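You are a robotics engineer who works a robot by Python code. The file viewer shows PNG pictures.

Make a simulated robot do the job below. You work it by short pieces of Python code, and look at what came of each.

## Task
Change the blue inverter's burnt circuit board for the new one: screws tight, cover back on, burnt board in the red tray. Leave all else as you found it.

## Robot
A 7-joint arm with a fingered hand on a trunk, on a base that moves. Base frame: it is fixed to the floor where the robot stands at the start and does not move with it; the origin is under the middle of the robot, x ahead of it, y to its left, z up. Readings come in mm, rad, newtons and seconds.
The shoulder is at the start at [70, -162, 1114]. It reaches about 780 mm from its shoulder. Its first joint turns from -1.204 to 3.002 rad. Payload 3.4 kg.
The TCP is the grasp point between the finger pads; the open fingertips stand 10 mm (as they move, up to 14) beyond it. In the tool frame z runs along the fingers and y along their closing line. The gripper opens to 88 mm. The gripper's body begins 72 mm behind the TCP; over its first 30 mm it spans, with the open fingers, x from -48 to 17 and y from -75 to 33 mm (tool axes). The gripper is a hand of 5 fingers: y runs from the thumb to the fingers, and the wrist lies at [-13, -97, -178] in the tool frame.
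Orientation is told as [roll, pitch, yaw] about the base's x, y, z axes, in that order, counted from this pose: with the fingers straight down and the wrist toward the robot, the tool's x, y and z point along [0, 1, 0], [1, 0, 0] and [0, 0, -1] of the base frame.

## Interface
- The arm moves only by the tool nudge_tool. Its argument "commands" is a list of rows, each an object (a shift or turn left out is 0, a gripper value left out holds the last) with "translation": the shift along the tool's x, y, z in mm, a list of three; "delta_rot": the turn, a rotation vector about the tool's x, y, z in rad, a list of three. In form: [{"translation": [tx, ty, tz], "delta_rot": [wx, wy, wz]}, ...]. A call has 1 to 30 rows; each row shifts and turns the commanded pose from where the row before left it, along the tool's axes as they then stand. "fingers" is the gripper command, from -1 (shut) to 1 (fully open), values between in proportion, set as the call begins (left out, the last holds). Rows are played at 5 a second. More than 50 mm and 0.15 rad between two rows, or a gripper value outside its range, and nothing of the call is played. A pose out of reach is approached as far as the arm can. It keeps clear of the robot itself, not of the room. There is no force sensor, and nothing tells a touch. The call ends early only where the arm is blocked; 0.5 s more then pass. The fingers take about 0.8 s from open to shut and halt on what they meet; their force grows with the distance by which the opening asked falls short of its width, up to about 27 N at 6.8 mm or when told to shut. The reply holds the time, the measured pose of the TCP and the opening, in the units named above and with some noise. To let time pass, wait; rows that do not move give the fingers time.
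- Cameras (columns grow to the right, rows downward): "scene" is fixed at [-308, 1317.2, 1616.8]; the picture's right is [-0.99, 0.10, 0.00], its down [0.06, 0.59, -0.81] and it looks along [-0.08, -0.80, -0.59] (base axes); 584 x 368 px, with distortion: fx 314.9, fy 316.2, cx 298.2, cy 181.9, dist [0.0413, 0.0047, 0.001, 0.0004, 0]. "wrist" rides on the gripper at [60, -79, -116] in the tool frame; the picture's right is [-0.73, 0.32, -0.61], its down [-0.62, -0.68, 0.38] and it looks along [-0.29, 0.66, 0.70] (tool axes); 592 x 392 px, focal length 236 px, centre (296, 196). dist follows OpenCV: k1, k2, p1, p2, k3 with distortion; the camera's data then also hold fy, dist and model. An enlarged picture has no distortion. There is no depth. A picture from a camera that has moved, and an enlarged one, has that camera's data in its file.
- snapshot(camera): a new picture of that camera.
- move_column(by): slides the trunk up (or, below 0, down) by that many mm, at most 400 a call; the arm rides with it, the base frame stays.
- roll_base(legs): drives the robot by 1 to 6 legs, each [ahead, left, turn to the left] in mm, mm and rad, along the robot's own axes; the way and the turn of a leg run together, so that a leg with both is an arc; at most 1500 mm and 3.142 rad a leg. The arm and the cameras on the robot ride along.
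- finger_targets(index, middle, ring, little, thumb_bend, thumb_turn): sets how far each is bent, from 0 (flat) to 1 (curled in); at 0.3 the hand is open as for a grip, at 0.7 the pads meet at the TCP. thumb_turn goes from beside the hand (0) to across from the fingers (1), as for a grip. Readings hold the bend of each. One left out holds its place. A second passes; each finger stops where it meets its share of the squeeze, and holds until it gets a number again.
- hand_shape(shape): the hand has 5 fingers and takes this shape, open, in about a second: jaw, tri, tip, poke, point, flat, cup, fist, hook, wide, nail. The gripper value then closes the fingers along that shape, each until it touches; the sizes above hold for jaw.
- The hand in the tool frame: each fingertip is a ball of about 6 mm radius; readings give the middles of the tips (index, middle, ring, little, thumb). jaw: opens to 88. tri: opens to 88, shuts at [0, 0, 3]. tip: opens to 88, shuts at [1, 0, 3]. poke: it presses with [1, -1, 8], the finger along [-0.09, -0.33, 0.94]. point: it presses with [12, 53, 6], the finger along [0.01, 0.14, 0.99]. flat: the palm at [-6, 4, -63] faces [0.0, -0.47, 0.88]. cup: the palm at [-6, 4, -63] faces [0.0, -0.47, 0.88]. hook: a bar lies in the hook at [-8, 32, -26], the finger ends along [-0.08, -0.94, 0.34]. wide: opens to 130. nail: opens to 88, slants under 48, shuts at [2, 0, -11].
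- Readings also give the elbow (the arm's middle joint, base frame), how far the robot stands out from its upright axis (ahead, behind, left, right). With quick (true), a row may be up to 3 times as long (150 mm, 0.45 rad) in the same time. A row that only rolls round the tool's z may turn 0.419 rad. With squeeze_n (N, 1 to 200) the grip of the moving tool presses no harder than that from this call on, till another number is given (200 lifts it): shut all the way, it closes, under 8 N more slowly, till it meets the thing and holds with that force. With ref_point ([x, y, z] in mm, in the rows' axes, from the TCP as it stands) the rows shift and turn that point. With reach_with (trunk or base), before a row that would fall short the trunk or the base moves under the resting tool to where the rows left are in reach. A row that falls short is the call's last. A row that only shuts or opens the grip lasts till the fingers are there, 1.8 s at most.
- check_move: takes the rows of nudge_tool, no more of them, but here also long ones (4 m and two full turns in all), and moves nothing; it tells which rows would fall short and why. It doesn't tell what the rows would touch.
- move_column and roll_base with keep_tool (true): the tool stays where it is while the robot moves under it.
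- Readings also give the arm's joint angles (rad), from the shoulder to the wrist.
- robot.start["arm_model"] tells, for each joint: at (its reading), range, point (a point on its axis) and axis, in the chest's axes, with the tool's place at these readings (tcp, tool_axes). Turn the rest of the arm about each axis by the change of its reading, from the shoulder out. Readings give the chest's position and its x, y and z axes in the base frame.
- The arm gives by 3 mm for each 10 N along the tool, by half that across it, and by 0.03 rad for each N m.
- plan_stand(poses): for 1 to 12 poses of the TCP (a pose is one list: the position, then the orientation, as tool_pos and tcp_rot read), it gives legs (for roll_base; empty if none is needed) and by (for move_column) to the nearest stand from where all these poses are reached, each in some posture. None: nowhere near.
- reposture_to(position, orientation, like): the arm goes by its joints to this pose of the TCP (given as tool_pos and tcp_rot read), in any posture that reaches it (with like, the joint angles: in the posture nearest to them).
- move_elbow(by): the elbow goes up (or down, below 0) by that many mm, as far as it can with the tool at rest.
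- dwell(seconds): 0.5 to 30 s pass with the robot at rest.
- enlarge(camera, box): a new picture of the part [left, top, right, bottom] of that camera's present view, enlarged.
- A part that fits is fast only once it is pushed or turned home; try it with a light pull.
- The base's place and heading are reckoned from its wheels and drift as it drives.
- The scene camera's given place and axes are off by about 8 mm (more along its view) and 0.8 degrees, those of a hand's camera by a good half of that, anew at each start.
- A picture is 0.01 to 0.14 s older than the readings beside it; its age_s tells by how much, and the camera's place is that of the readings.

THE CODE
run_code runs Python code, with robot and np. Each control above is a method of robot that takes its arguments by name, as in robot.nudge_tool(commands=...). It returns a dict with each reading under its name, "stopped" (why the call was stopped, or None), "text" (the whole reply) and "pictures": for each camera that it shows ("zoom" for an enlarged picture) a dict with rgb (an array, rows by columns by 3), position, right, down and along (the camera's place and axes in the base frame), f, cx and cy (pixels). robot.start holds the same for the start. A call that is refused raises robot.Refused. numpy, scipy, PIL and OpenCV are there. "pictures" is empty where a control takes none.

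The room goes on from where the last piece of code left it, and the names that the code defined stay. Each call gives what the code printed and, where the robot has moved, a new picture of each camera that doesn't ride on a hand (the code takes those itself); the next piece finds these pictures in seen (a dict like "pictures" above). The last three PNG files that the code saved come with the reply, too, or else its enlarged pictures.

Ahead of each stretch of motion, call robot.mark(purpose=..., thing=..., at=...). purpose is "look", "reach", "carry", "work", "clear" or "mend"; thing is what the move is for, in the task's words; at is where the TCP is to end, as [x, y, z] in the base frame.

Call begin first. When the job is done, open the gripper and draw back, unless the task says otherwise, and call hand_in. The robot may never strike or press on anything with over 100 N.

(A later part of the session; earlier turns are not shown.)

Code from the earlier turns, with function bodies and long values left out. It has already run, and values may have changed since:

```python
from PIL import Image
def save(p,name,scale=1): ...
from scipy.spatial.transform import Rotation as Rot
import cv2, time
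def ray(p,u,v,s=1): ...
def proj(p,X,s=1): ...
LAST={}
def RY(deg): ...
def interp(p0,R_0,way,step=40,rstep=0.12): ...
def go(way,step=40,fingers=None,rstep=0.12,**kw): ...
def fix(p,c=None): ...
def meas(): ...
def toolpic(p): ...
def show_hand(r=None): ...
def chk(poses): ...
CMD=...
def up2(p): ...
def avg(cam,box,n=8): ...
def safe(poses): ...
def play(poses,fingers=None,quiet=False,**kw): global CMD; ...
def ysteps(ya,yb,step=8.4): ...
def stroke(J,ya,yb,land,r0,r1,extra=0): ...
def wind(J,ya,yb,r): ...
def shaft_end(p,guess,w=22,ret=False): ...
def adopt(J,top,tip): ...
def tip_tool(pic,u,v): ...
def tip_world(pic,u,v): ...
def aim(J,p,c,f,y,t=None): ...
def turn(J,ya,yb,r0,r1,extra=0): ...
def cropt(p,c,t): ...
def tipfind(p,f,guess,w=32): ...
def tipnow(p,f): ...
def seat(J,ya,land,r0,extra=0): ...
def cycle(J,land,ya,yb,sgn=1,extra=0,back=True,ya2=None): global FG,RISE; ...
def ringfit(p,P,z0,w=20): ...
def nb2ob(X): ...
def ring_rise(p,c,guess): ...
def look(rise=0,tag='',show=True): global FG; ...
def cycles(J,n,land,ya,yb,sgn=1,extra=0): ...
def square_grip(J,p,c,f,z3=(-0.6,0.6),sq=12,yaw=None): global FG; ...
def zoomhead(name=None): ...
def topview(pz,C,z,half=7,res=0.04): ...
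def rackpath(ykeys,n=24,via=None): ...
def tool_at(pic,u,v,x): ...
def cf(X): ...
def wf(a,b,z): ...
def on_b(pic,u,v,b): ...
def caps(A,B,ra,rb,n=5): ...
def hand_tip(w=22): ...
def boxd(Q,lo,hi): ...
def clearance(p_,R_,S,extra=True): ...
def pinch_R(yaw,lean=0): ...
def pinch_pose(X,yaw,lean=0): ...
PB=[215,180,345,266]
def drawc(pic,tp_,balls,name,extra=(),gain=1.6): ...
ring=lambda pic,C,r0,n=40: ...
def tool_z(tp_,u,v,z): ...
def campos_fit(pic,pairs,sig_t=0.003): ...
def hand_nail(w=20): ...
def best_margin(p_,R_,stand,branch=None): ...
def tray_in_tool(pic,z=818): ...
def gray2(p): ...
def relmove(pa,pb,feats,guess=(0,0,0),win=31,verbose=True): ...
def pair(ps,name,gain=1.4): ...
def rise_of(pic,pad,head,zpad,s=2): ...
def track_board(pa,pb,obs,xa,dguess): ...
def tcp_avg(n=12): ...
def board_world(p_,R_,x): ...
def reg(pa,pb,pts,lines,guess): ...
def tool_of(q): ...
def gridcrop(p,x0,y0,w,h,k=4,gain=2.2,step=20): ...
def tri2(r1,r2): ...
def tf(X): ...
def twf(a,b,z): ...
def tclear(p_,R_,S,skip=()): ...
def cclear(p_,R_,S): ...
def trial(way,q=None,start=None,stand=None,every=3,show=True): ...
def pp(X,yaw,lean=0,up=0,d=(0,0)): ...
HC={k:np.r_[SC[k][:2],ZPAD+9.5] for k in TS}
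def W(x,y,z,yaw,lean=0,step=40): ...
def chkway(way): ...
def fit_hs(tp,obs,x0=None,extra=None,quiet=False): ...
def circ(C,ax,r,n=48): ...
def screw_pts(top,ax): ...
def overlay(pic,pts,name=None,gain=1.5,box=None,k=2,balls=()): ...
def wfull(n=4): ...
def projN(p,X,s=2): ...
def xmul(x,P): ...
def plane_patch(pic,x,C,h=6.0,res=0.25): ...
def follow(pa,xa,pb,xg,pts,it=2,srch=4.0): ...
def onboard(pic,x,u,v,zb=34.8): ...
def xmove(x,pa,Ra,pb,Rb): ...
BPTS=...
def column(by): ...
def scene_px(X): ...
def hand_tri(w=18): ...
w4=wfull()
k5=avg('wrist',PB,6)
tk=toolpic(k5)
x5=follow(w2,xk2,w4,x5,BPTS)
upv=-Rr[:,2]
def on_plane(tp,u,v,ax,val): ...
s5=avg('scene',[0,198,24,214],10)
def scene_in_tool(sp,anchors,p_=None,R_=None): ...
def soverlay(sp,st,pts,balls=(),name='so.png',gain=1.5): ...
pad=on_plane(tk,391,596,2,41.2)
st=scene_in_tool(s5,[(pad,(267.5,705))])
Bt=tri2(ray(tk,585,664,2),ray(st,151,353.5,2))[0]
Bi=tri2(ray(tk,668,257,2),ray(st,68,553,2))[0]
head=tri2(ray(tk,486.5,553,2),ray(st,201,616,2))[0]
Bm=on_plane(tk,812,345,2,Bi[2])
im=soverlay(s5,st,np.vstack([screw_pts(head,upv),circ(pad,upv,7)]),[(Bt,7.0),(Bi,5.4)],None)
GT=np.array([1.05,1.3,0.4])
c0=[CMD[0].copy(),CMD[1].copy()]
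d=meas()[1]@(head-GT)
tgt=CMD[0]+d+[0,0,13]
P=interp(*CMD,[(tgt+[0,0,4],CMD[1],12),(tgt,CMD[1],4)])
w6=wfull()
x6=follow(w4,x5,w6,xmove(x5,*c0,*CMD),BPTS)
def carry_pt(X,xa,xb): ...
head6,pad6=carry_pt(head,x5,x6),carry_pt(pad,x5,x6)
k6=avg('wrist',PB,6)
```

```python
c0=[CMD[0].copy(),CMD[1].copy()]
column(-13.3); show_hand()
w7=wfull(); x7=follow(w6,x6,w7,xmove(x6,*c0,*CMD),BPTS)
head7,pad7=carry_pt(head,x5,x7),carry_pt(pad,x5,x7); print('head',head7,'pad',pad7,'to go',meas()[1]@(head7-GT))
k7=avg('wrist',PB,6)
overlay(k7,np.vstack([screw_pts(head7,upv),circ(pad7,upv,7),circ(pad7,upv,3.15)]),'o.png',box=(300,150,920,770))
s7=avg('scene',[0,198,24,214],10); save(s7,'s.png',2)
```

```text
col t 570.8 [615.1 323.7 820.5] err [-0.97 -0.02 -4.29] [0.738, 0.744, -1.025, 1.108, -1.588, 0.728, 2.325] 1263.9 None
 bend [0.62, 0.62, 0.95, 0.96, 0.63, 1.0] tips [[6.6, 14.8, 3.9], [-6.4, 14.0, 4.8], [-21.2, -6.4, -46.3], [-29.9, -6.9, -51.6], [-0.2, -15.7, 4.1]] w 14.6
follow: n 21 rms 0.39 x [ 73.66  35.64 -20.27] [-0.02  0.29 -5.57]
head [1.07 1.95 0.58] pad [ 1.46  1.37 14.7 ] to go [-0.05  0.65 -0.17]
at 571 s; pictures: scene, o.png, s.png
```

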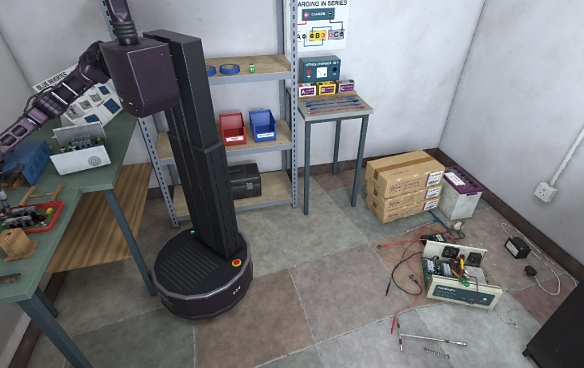

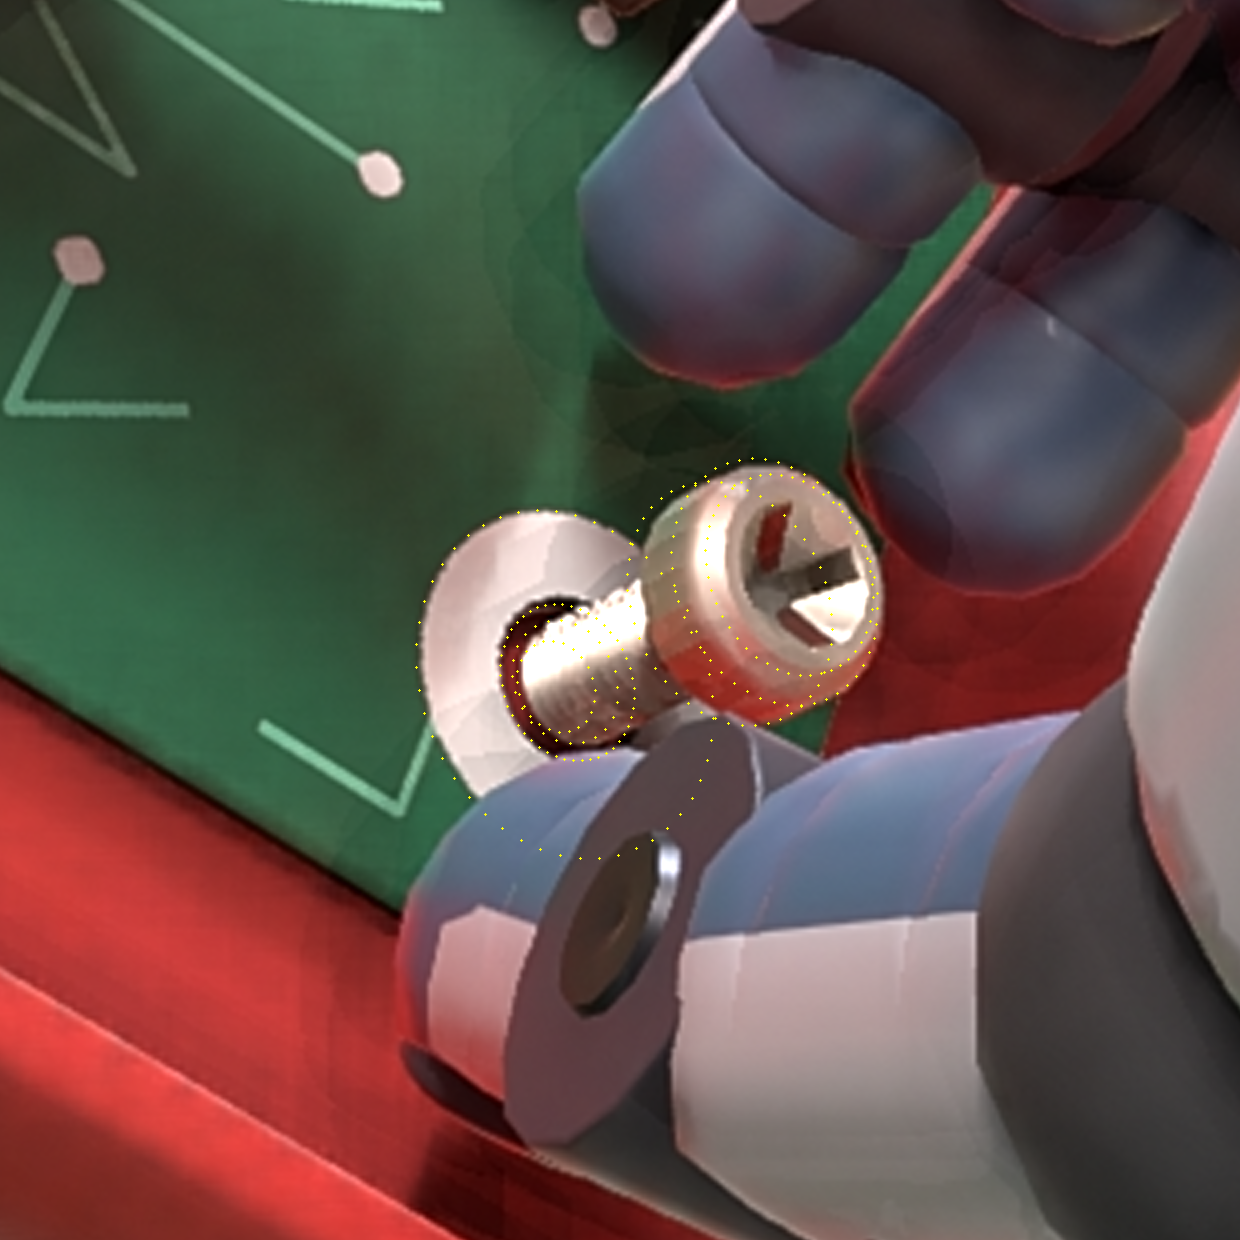

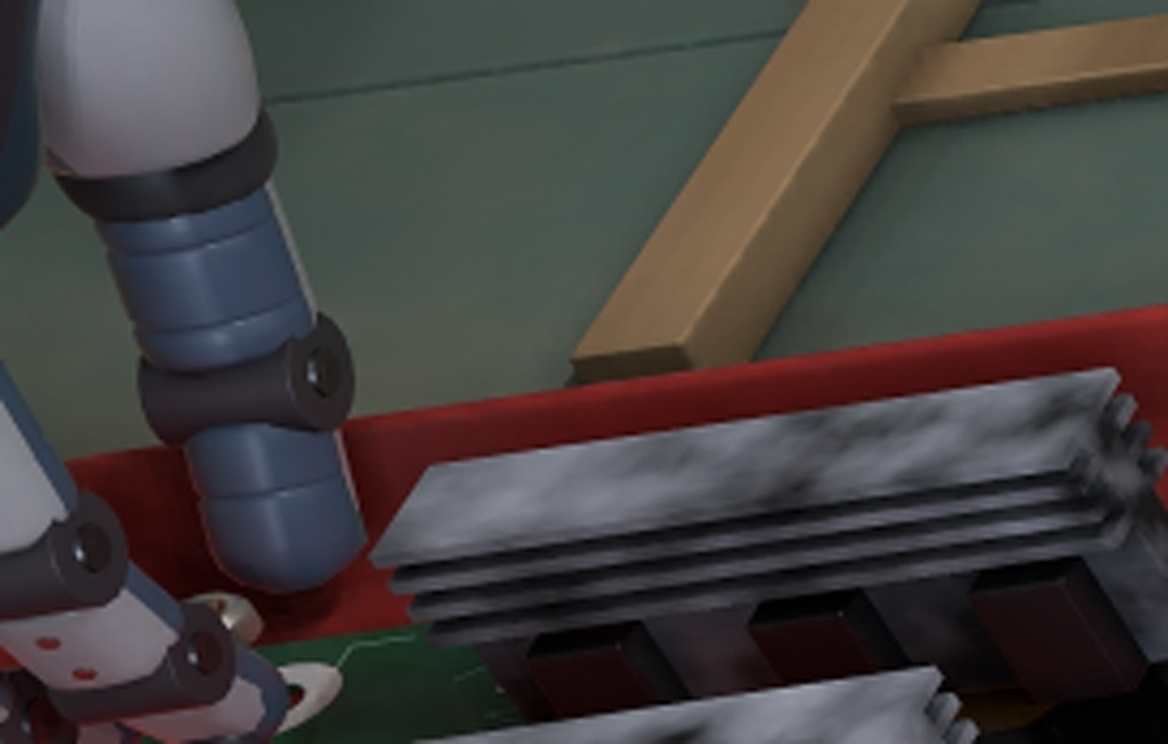

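```python
tk=toolpic(k7); st=scene_in_tool(s7,[(pad7,(267.5,705))])
Bt=tri2(ray(tk,601,624,2),ray(st,283,529,2)); print('thumb',Bt); Bt=Bt[0]
Bi=on_plane(tk,661,273,0,8.3); Bm=on_plane(tk,807,374,0,-6.0); print(Bi,Bm, on_plane(tk,807,374,0,-5.3),on_plane(tk,661,273,0,7.8))
im=soverlay(s7,st,np.vstack([screw_pts(head7,upv),circ(pad7,upv,7)]),[(Bt,7.0),(Bi,5.5),(Bm,5.9)],None); Image.fromarray(cv2.resize(im[344:744,0:480],None,fx=2.4,fy=2.4,interpolation=cv2.INTER_CUBIC)).save('so.png')
overlay(k7,np.zeros((0,3)),'o.png',box=(300,150,920,770),balls=[(Bi,5.5),(Bm,5.9),(Bt,7.0)])
```

```text
anchor shifts [[0.23, 0.5, 0.91]]
thumb (array([  1.15, -14.62,   1.84]), np.float64(0.021104085989792142))
[ 8.3  13.92  3.1 ] [-6.   14.12  1.46] [-5.3  13.01  0.09] [ 7.8  14.95  4.38]
at 571 s; pictures: so.png, o.png
```

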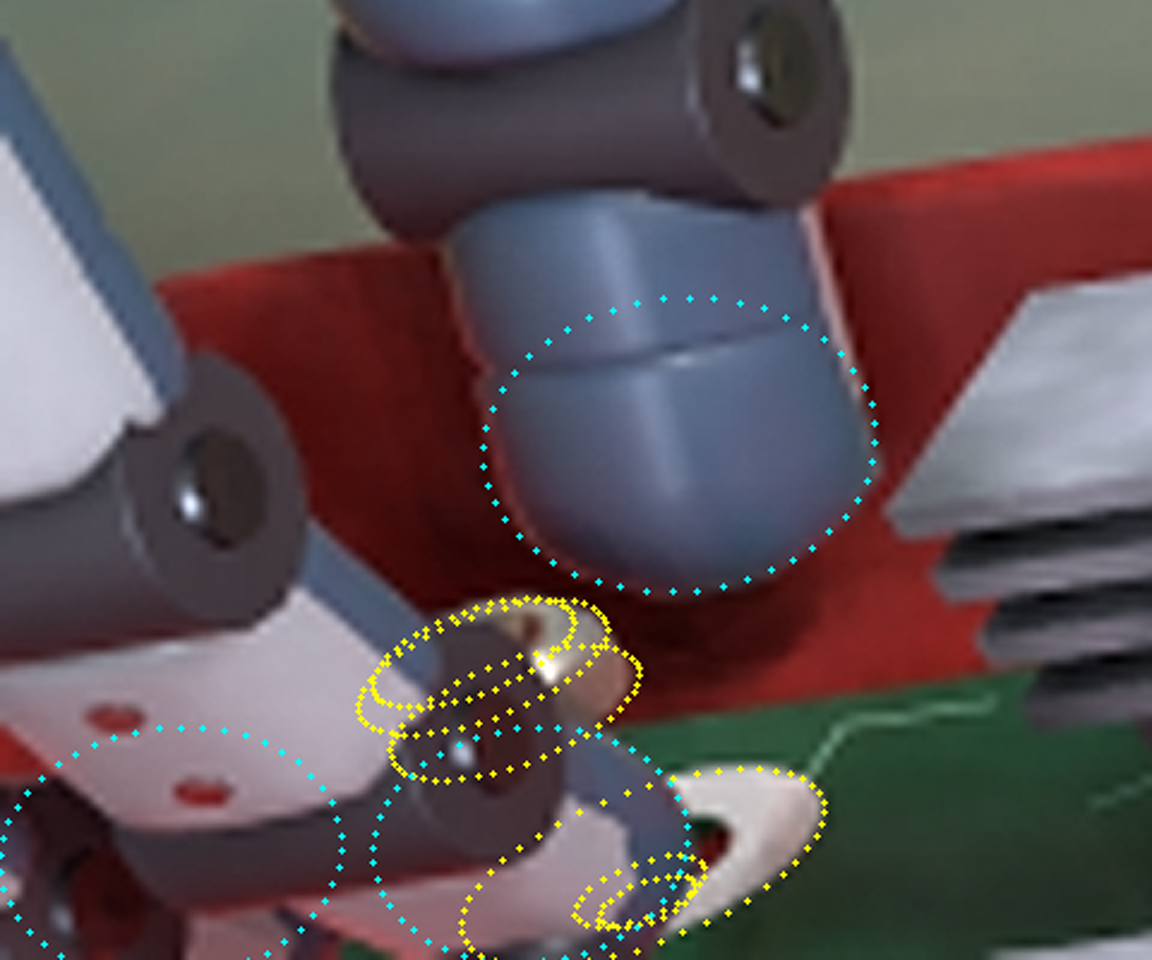

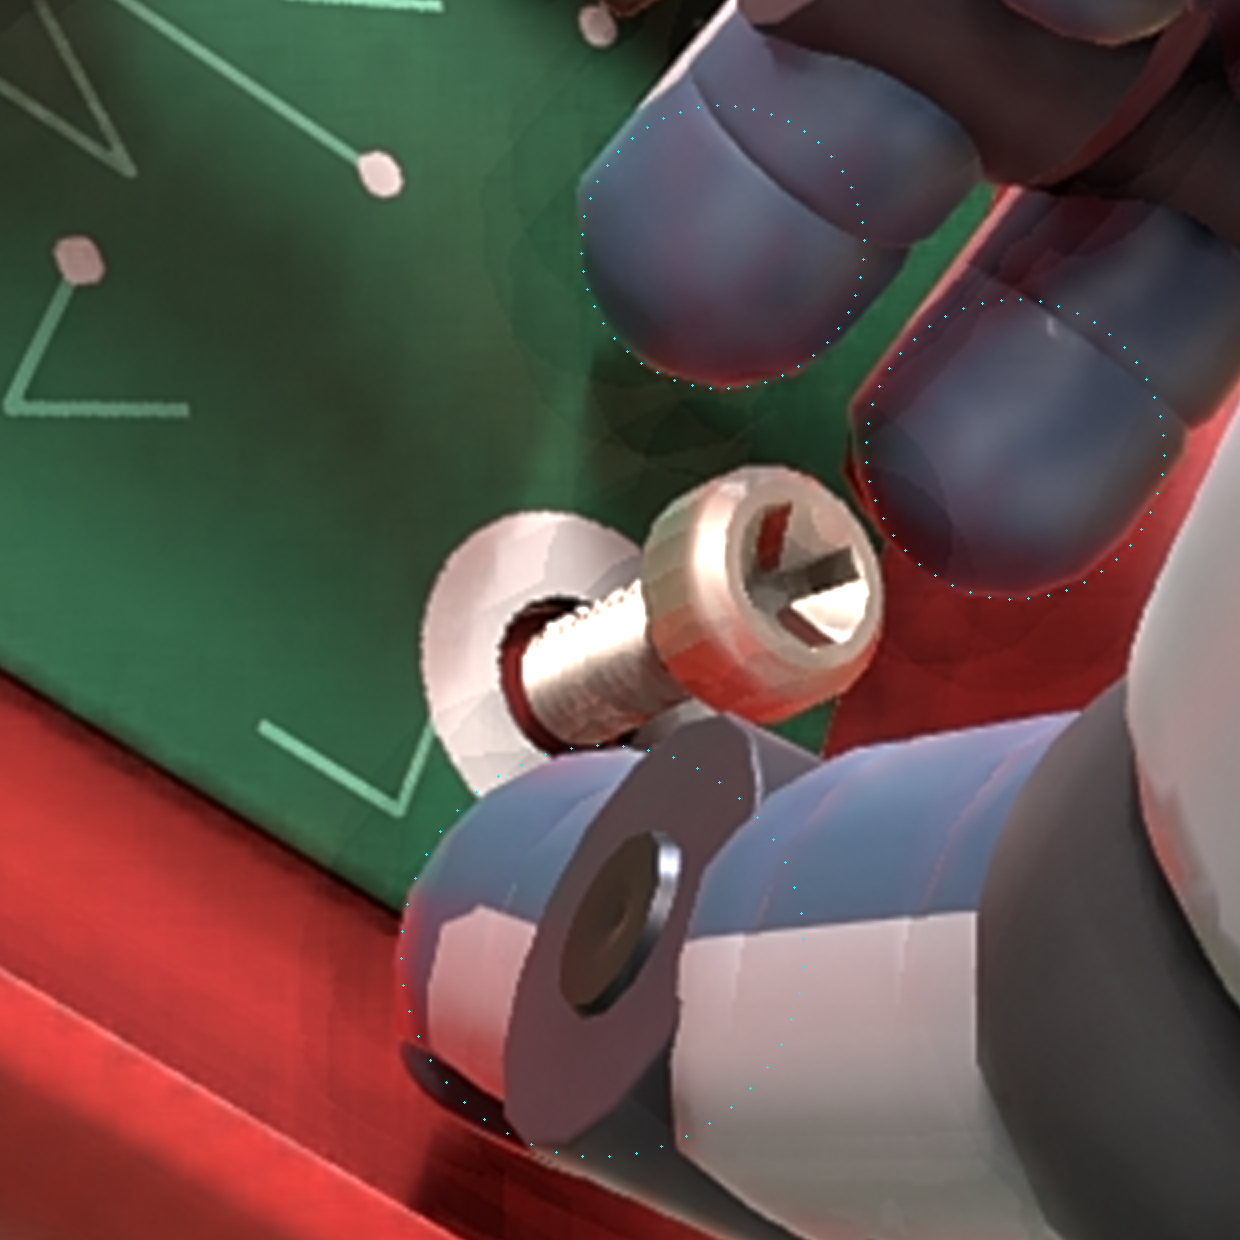

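```python
r=play([(CMD[0],CMD[1])],fingers=-1,squeeze_n=2); show_hand()
k8=avg('wrist',PB,6)
overlay(k8,np.vstack([screw_pts(head7,upv),circ(pad7,upv,7),circ(pad7,upv,3.15)]),'o.png',box=(400,250,900,700))
s8=avg('scene',[0,198,24,214],10); save(s8,'s.png',2)
```

```text
t 571.8 pos [614.9, 323.6, 820.4] err [-1.17 -0.12 -4.39] [ 0.53 -0.32  0.87] w 0.6 q [0.738, 0.742, -1.025, 1.108, -1.588, 0.728, 2.325] h 1264.0
 bend [0.69, 0.69, 0.96, 0.97, 0.69, 1.0] tips [[9.1, 4.7, 3.1], [-7.2, 7.0, 3.2], [-21.7, -5.1, -47.9], [-30.5, -6.9, -52.9], [-0.1, -8.4, 3.2]] w 0.6
at 572 s; pictures: scene, o.png, s.png
```

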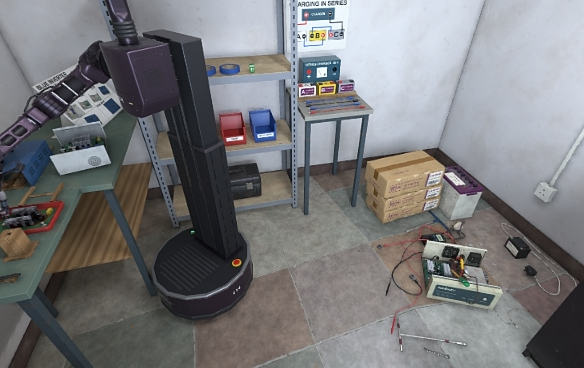

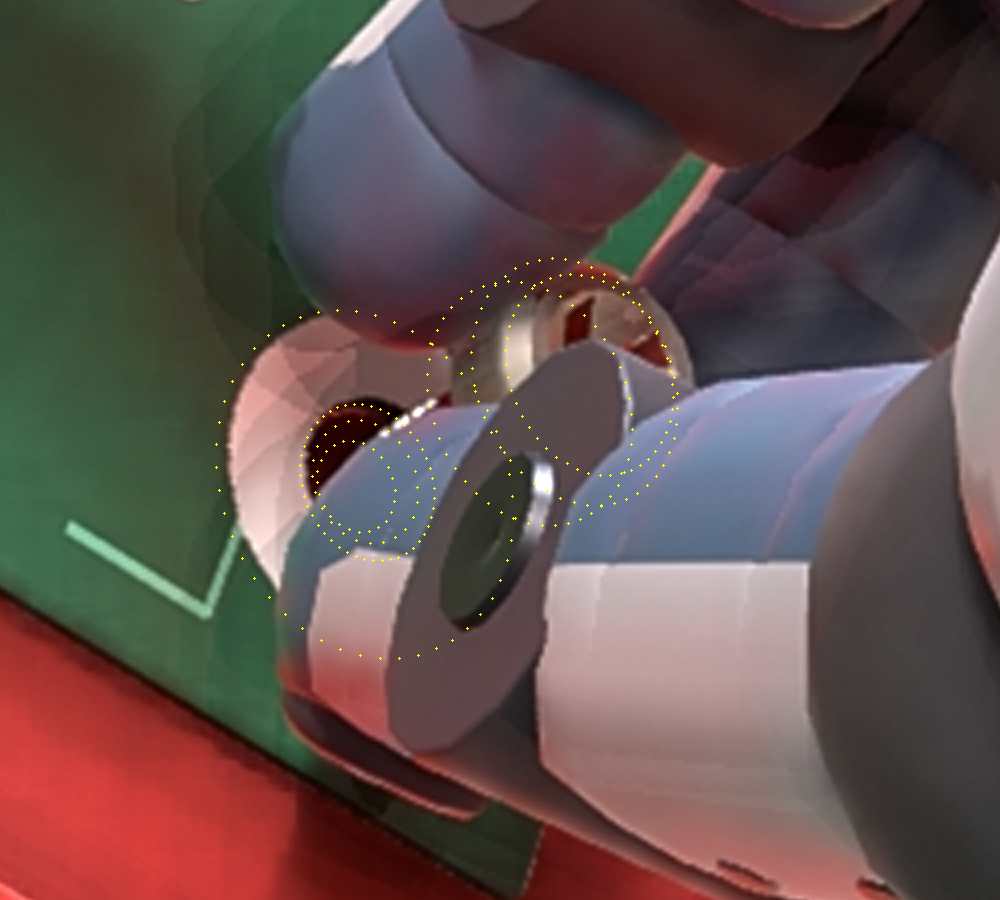

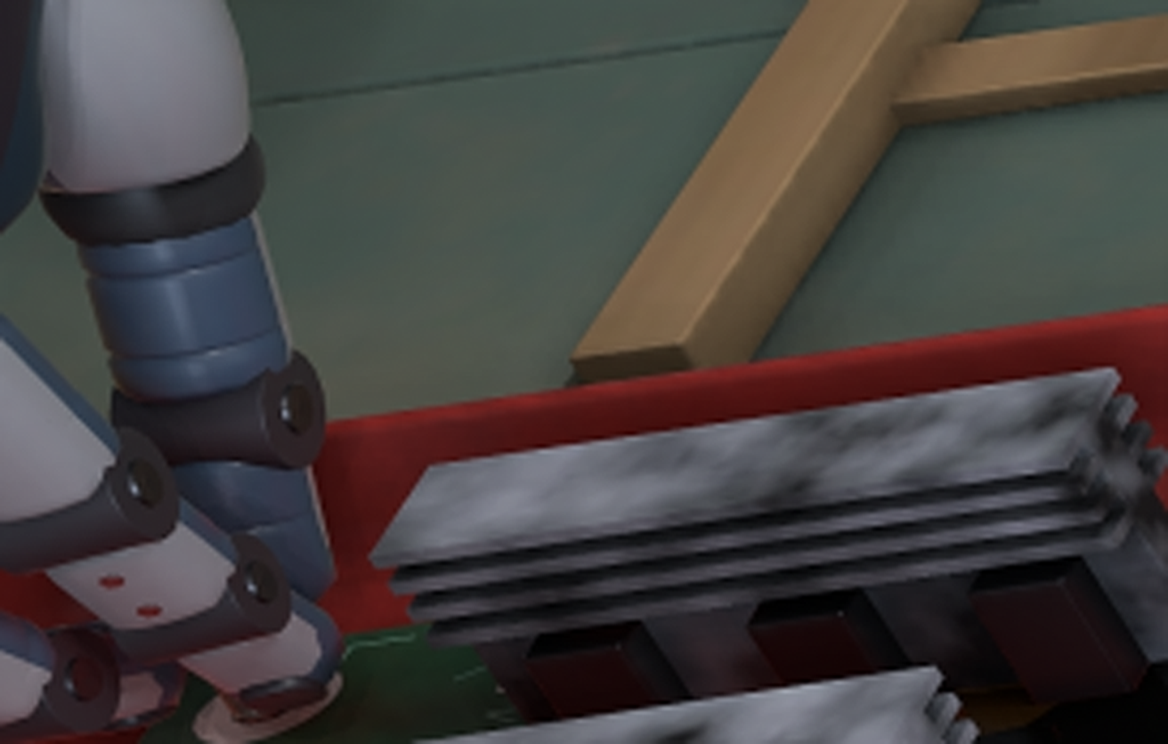

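```python
column(16); show_hand()
k9=avg('wrist',PB,6)
overlay(k9,np.vstack([screw_pts(head7,upv)]),'o.png',box=(400,250,900,700))
s9=avg('scene',[0,198,24,214],10); save(s9,'s.png',2)
```

```text
col t 572.7 [615.2 324.3 835.3] err [-0.87  0.58 -5.49] [0.744, 0.747, -1.025, 1.119, -1.595, 0.735, 2.337] 1274.8 None
 bend [0.69, 0.69, 0.97, 0.98, 0.69, 1.0] tips [[6.9, 6.1, 4.4], [-7.2, 7.0, 3.2], [-21.8, -5.5, -48.5], [-29.5, -7.3, -54.4], [-0.1, -8.4, 3.2]] w 1.4
at 573 s; pictures: scene, o.png, s.png
```

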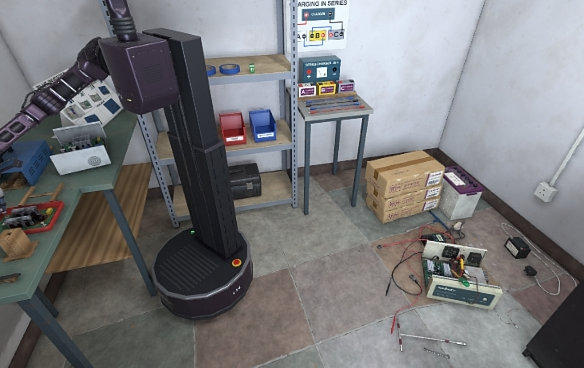

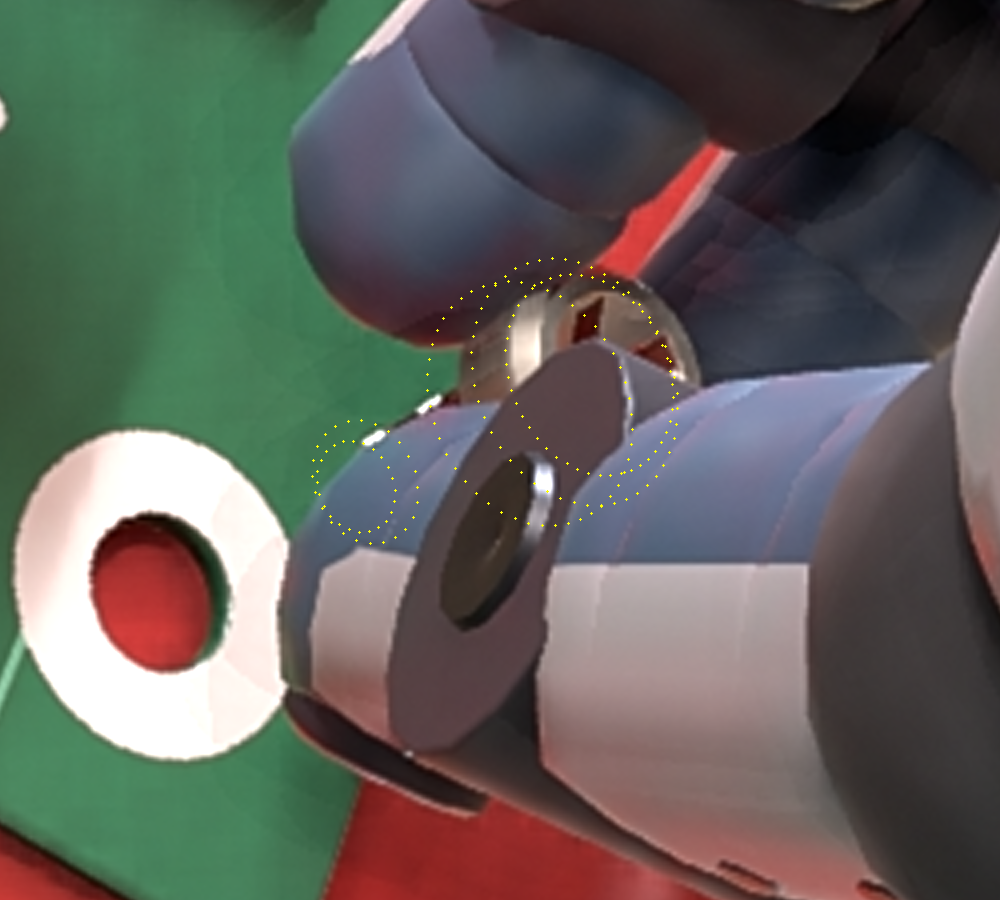

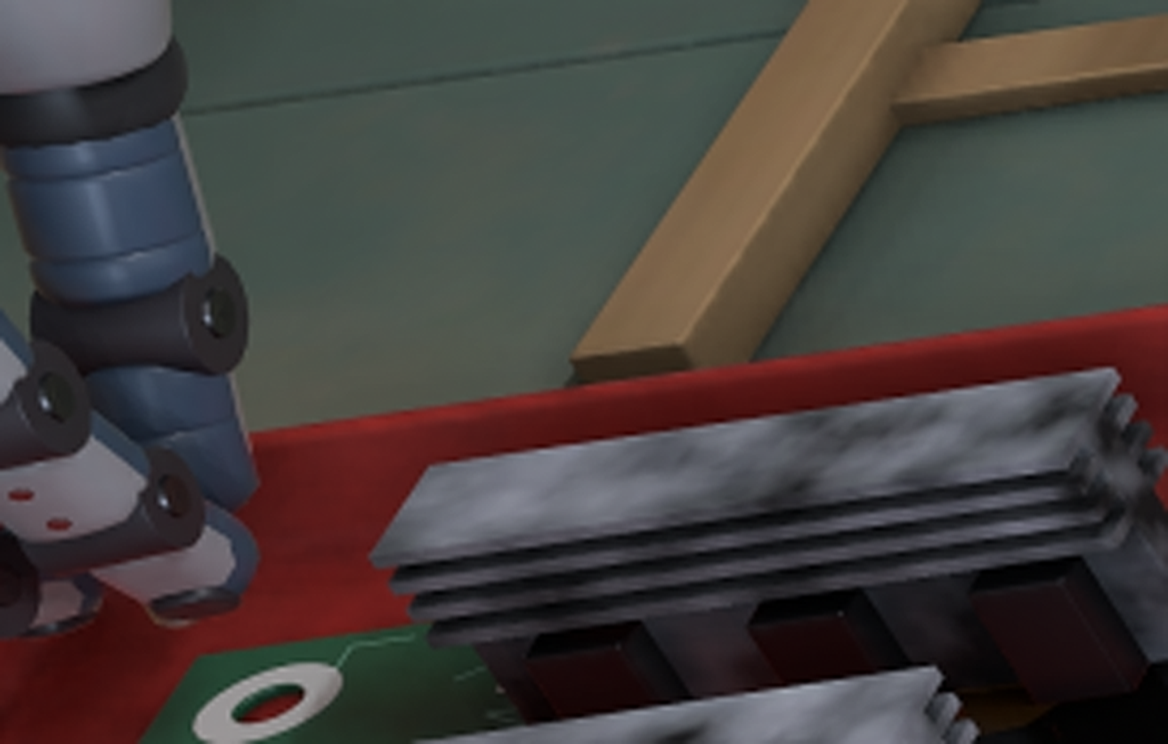

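```python
robot.mark(purpose='carry',thing='screw',at=[float(v) for v in pp(HC['FL'],62)[0]])
way1=[(CMD[0]+[-2,-8,25],RY(94),25),W(595,235,915,98)]
way2=[W(585,110,955,98),W(590,-40,950,80),(*pp(HC['FL'],64,0,75),30),(*pp(HC['FL'],62,0,60),15)]
P,Q=trial(way1+way2+[(*pp(HC['FL'],62,0,8),15)],show=False); chk(P)
r=go(way1); show_hand()
k10=avg('wrist',PB,6)
overlay(k10,np.vstack([screw_pts(head7,upv)]),'o.png',box=(400,250,900,700))
u,v=scene_px(meas()[0]+[0,0,-5]); s10=avg('scene',[max(0,int(u-12)),int(v-8),max(0,int(u-12))+24,int(v+8)],10); save(s10,'s.png',2)
```

```text
n 22 minmargin 0.16 maxdq 0.24 maxE 0.0 min|q6| 0.32 end [ 1.26  1.67 -2.41  1.51  0.56  0.37  0.71] sw -151
every row is in reach
t 574.2 pos [593.7, 236.6, 914.2] err [-1.57 -0.05 -3.8 ] [ 0.5  -0.27  0.6 ] w 1.4 q [0.658, 1.131, -0.97, 1.593, -1.497, 0.791, 2.389] h 1274.7
 bend [0.69, 0.69, 0.97, 0.98, 0.69, 1.0] tips [[6.9, 6.1, 4.4], [-7.2, 7.0, 3.2], [-21.8, -5.5, -48.5], [-29.5, -7.3, -54.4], [-0.1, -8.4, 3.2]] w 1.4
at 574 s; pictures: scene, o.png, s.png
```

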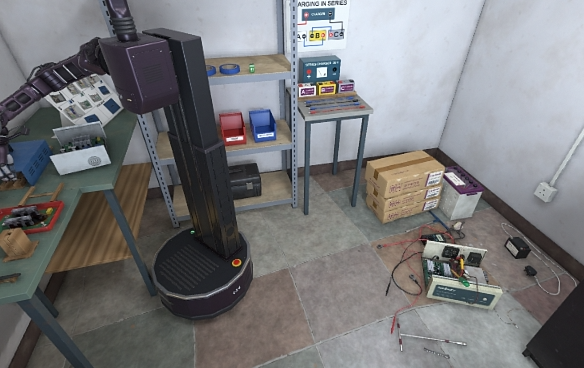

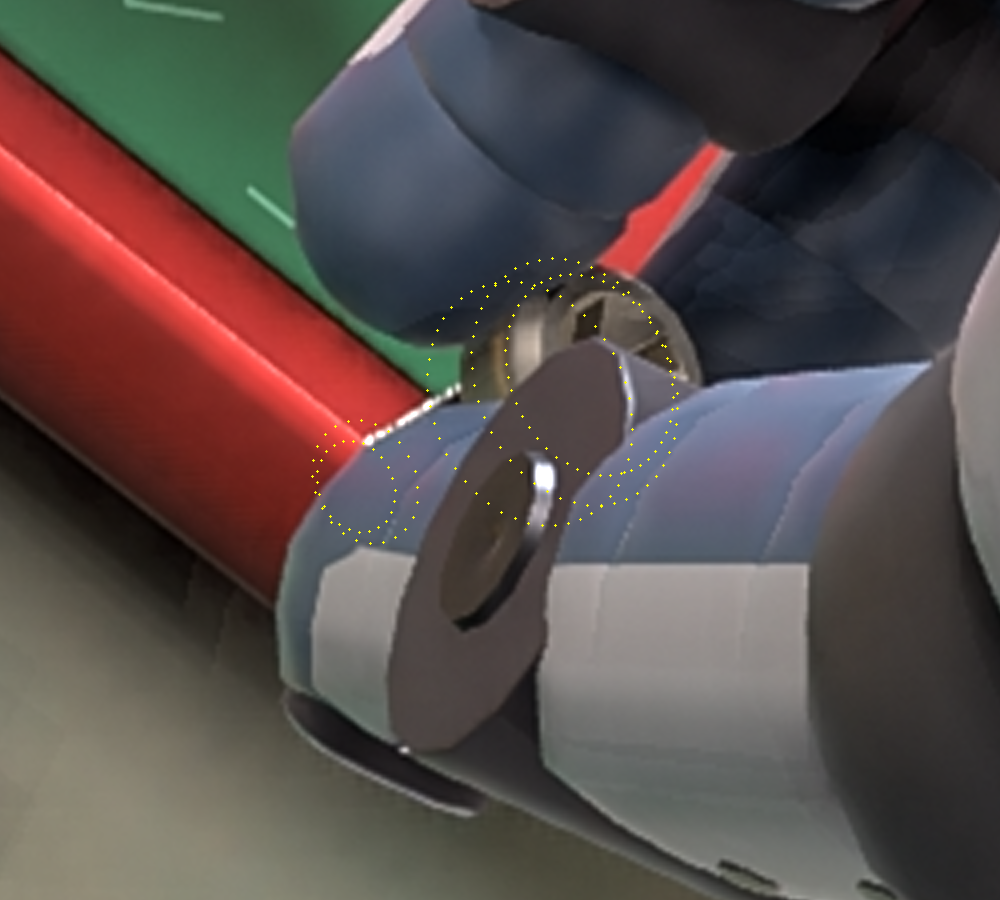

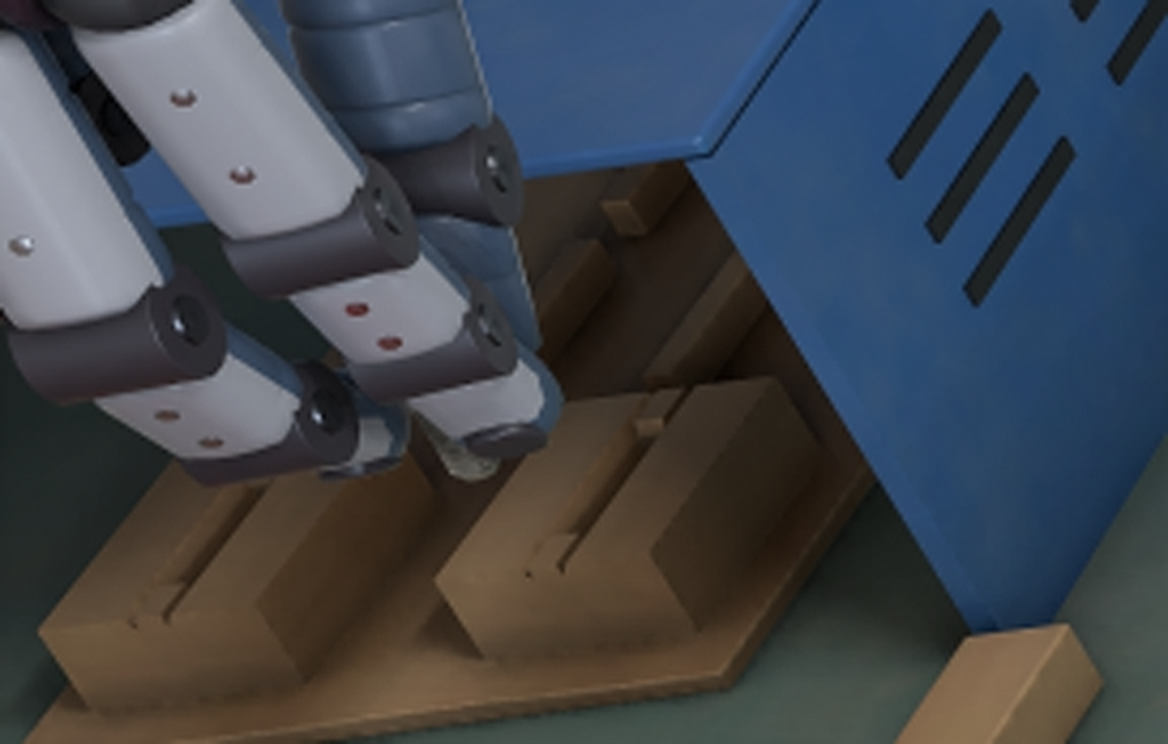

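```python
P=interp(*CMD,way2); safe(P); r=play(P); show_hand()
k11=avg('wrist',PB,6)
overlay(k11,np.vstack([screw_pts(head7,upv)]),'o.png',box=(300,250,900,784))
def szoom(X,n=10,h=8):
    u,v=scene_px(X); x0=max(0,int(u-1.5*h)); return avg('scene',[x0,int(v-h),x0+3*h,int(v+h)],n)
s11=szoom(meas()[0]+[0,0,-5]); save(s11,'s.png',2)
w11=wfull(); save(w11,'w.png',2)
```

```text
t 577.4 pos [595.6, -79.7, 891.4] err [ 2.28 -0.8  -6.3 ] [ 0.3  -0.42  0.68] w 1.7 q [0.846, 1.787, -1.92, 1.627, 0.34, 0.347, 0.918] h 1274.3
 bend [0.7, 0.69, 0.97, 0.98, 0.69, 1.0] tips [[7.1, 5.7, 2.8], [-7.2, 7.0, 3.2], [-21.8, -5.5, -48.5], [-29.8, -6.8, -55.2], [-0.3, -7.4, 2.3]] w 1.7
at 577 s; pictures: scene, o.png, s.png, w.png
```

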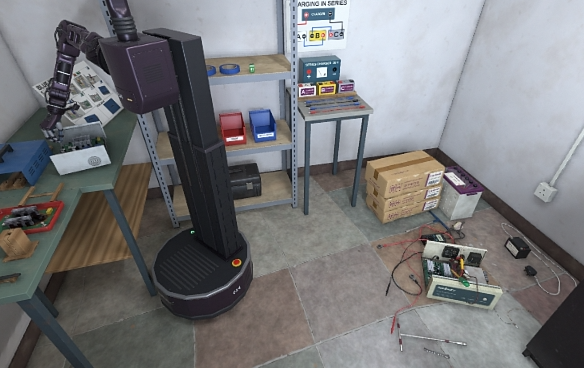

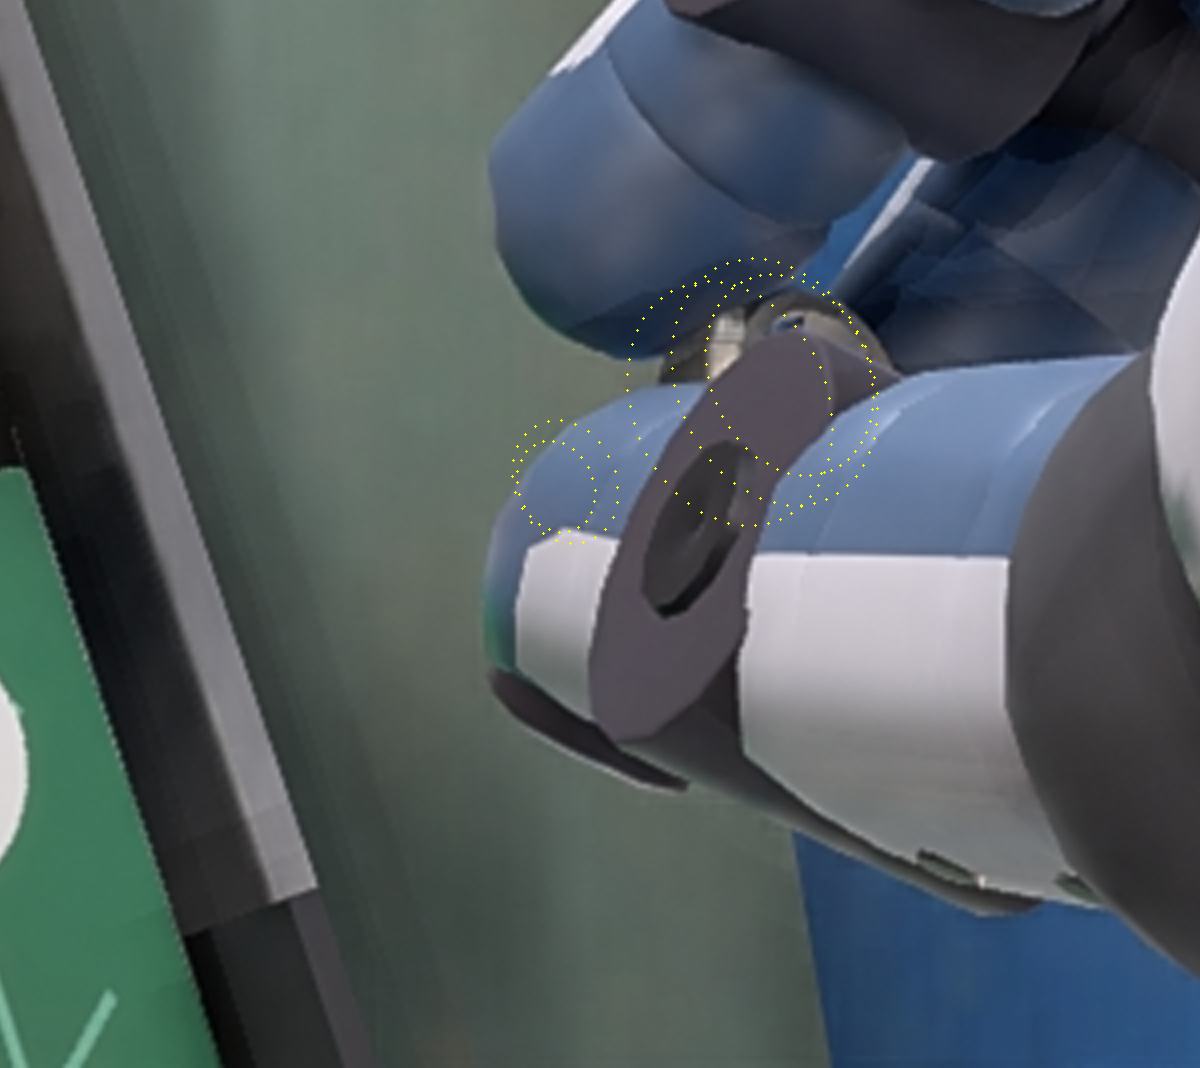

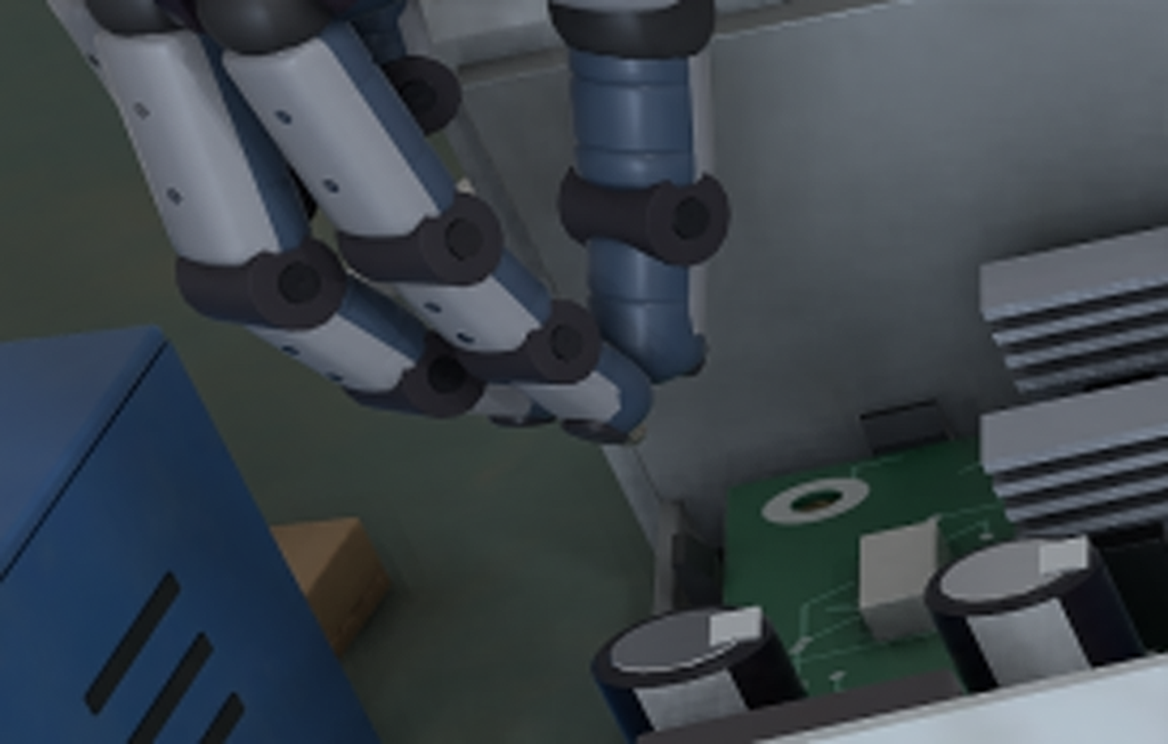

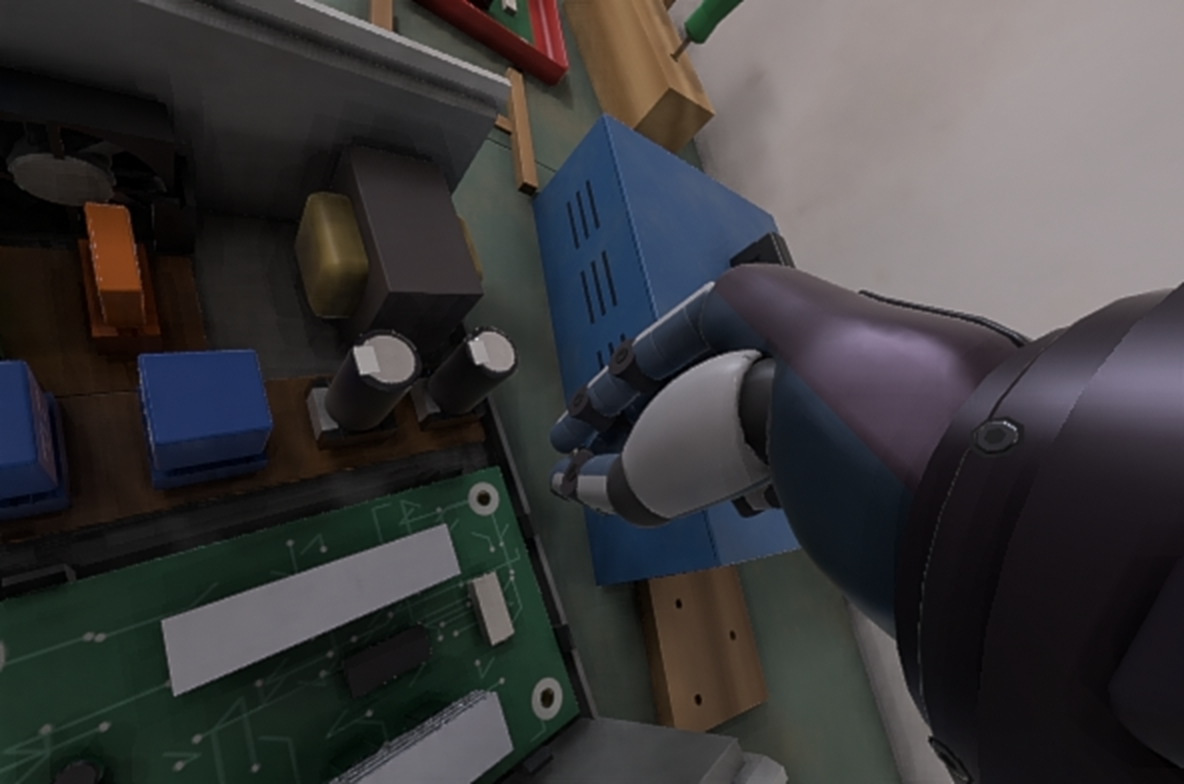

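```python
z11=avg('wrist',[272,208,308,244],12); z11b=z11
im=np.clip(up2(z11)*2.4,0,255).astype(np.uint8); Image.fromarray(im).save('z.png')
s11=szoom(meas()[0]+[0,0,-5],24)
a=gridcrop(s11,520,330,220,150,k=5,gain=2.6); b=gridcrop(s10,380,370,220,150,k=5,gain=2.2)
Image.fromarray(np.vstack([a,b])).save('s.png')
im=np.vstack([gridcrop(k10,530,350,260,190,k=4,gain=2.4),gridcrop(k11,530,350,260,190,k=4,gain=2.4)]); Image.fromarray(im).save('k.png')
```

```text
at 577 s; pictures: z.png, s.png, k.png
```

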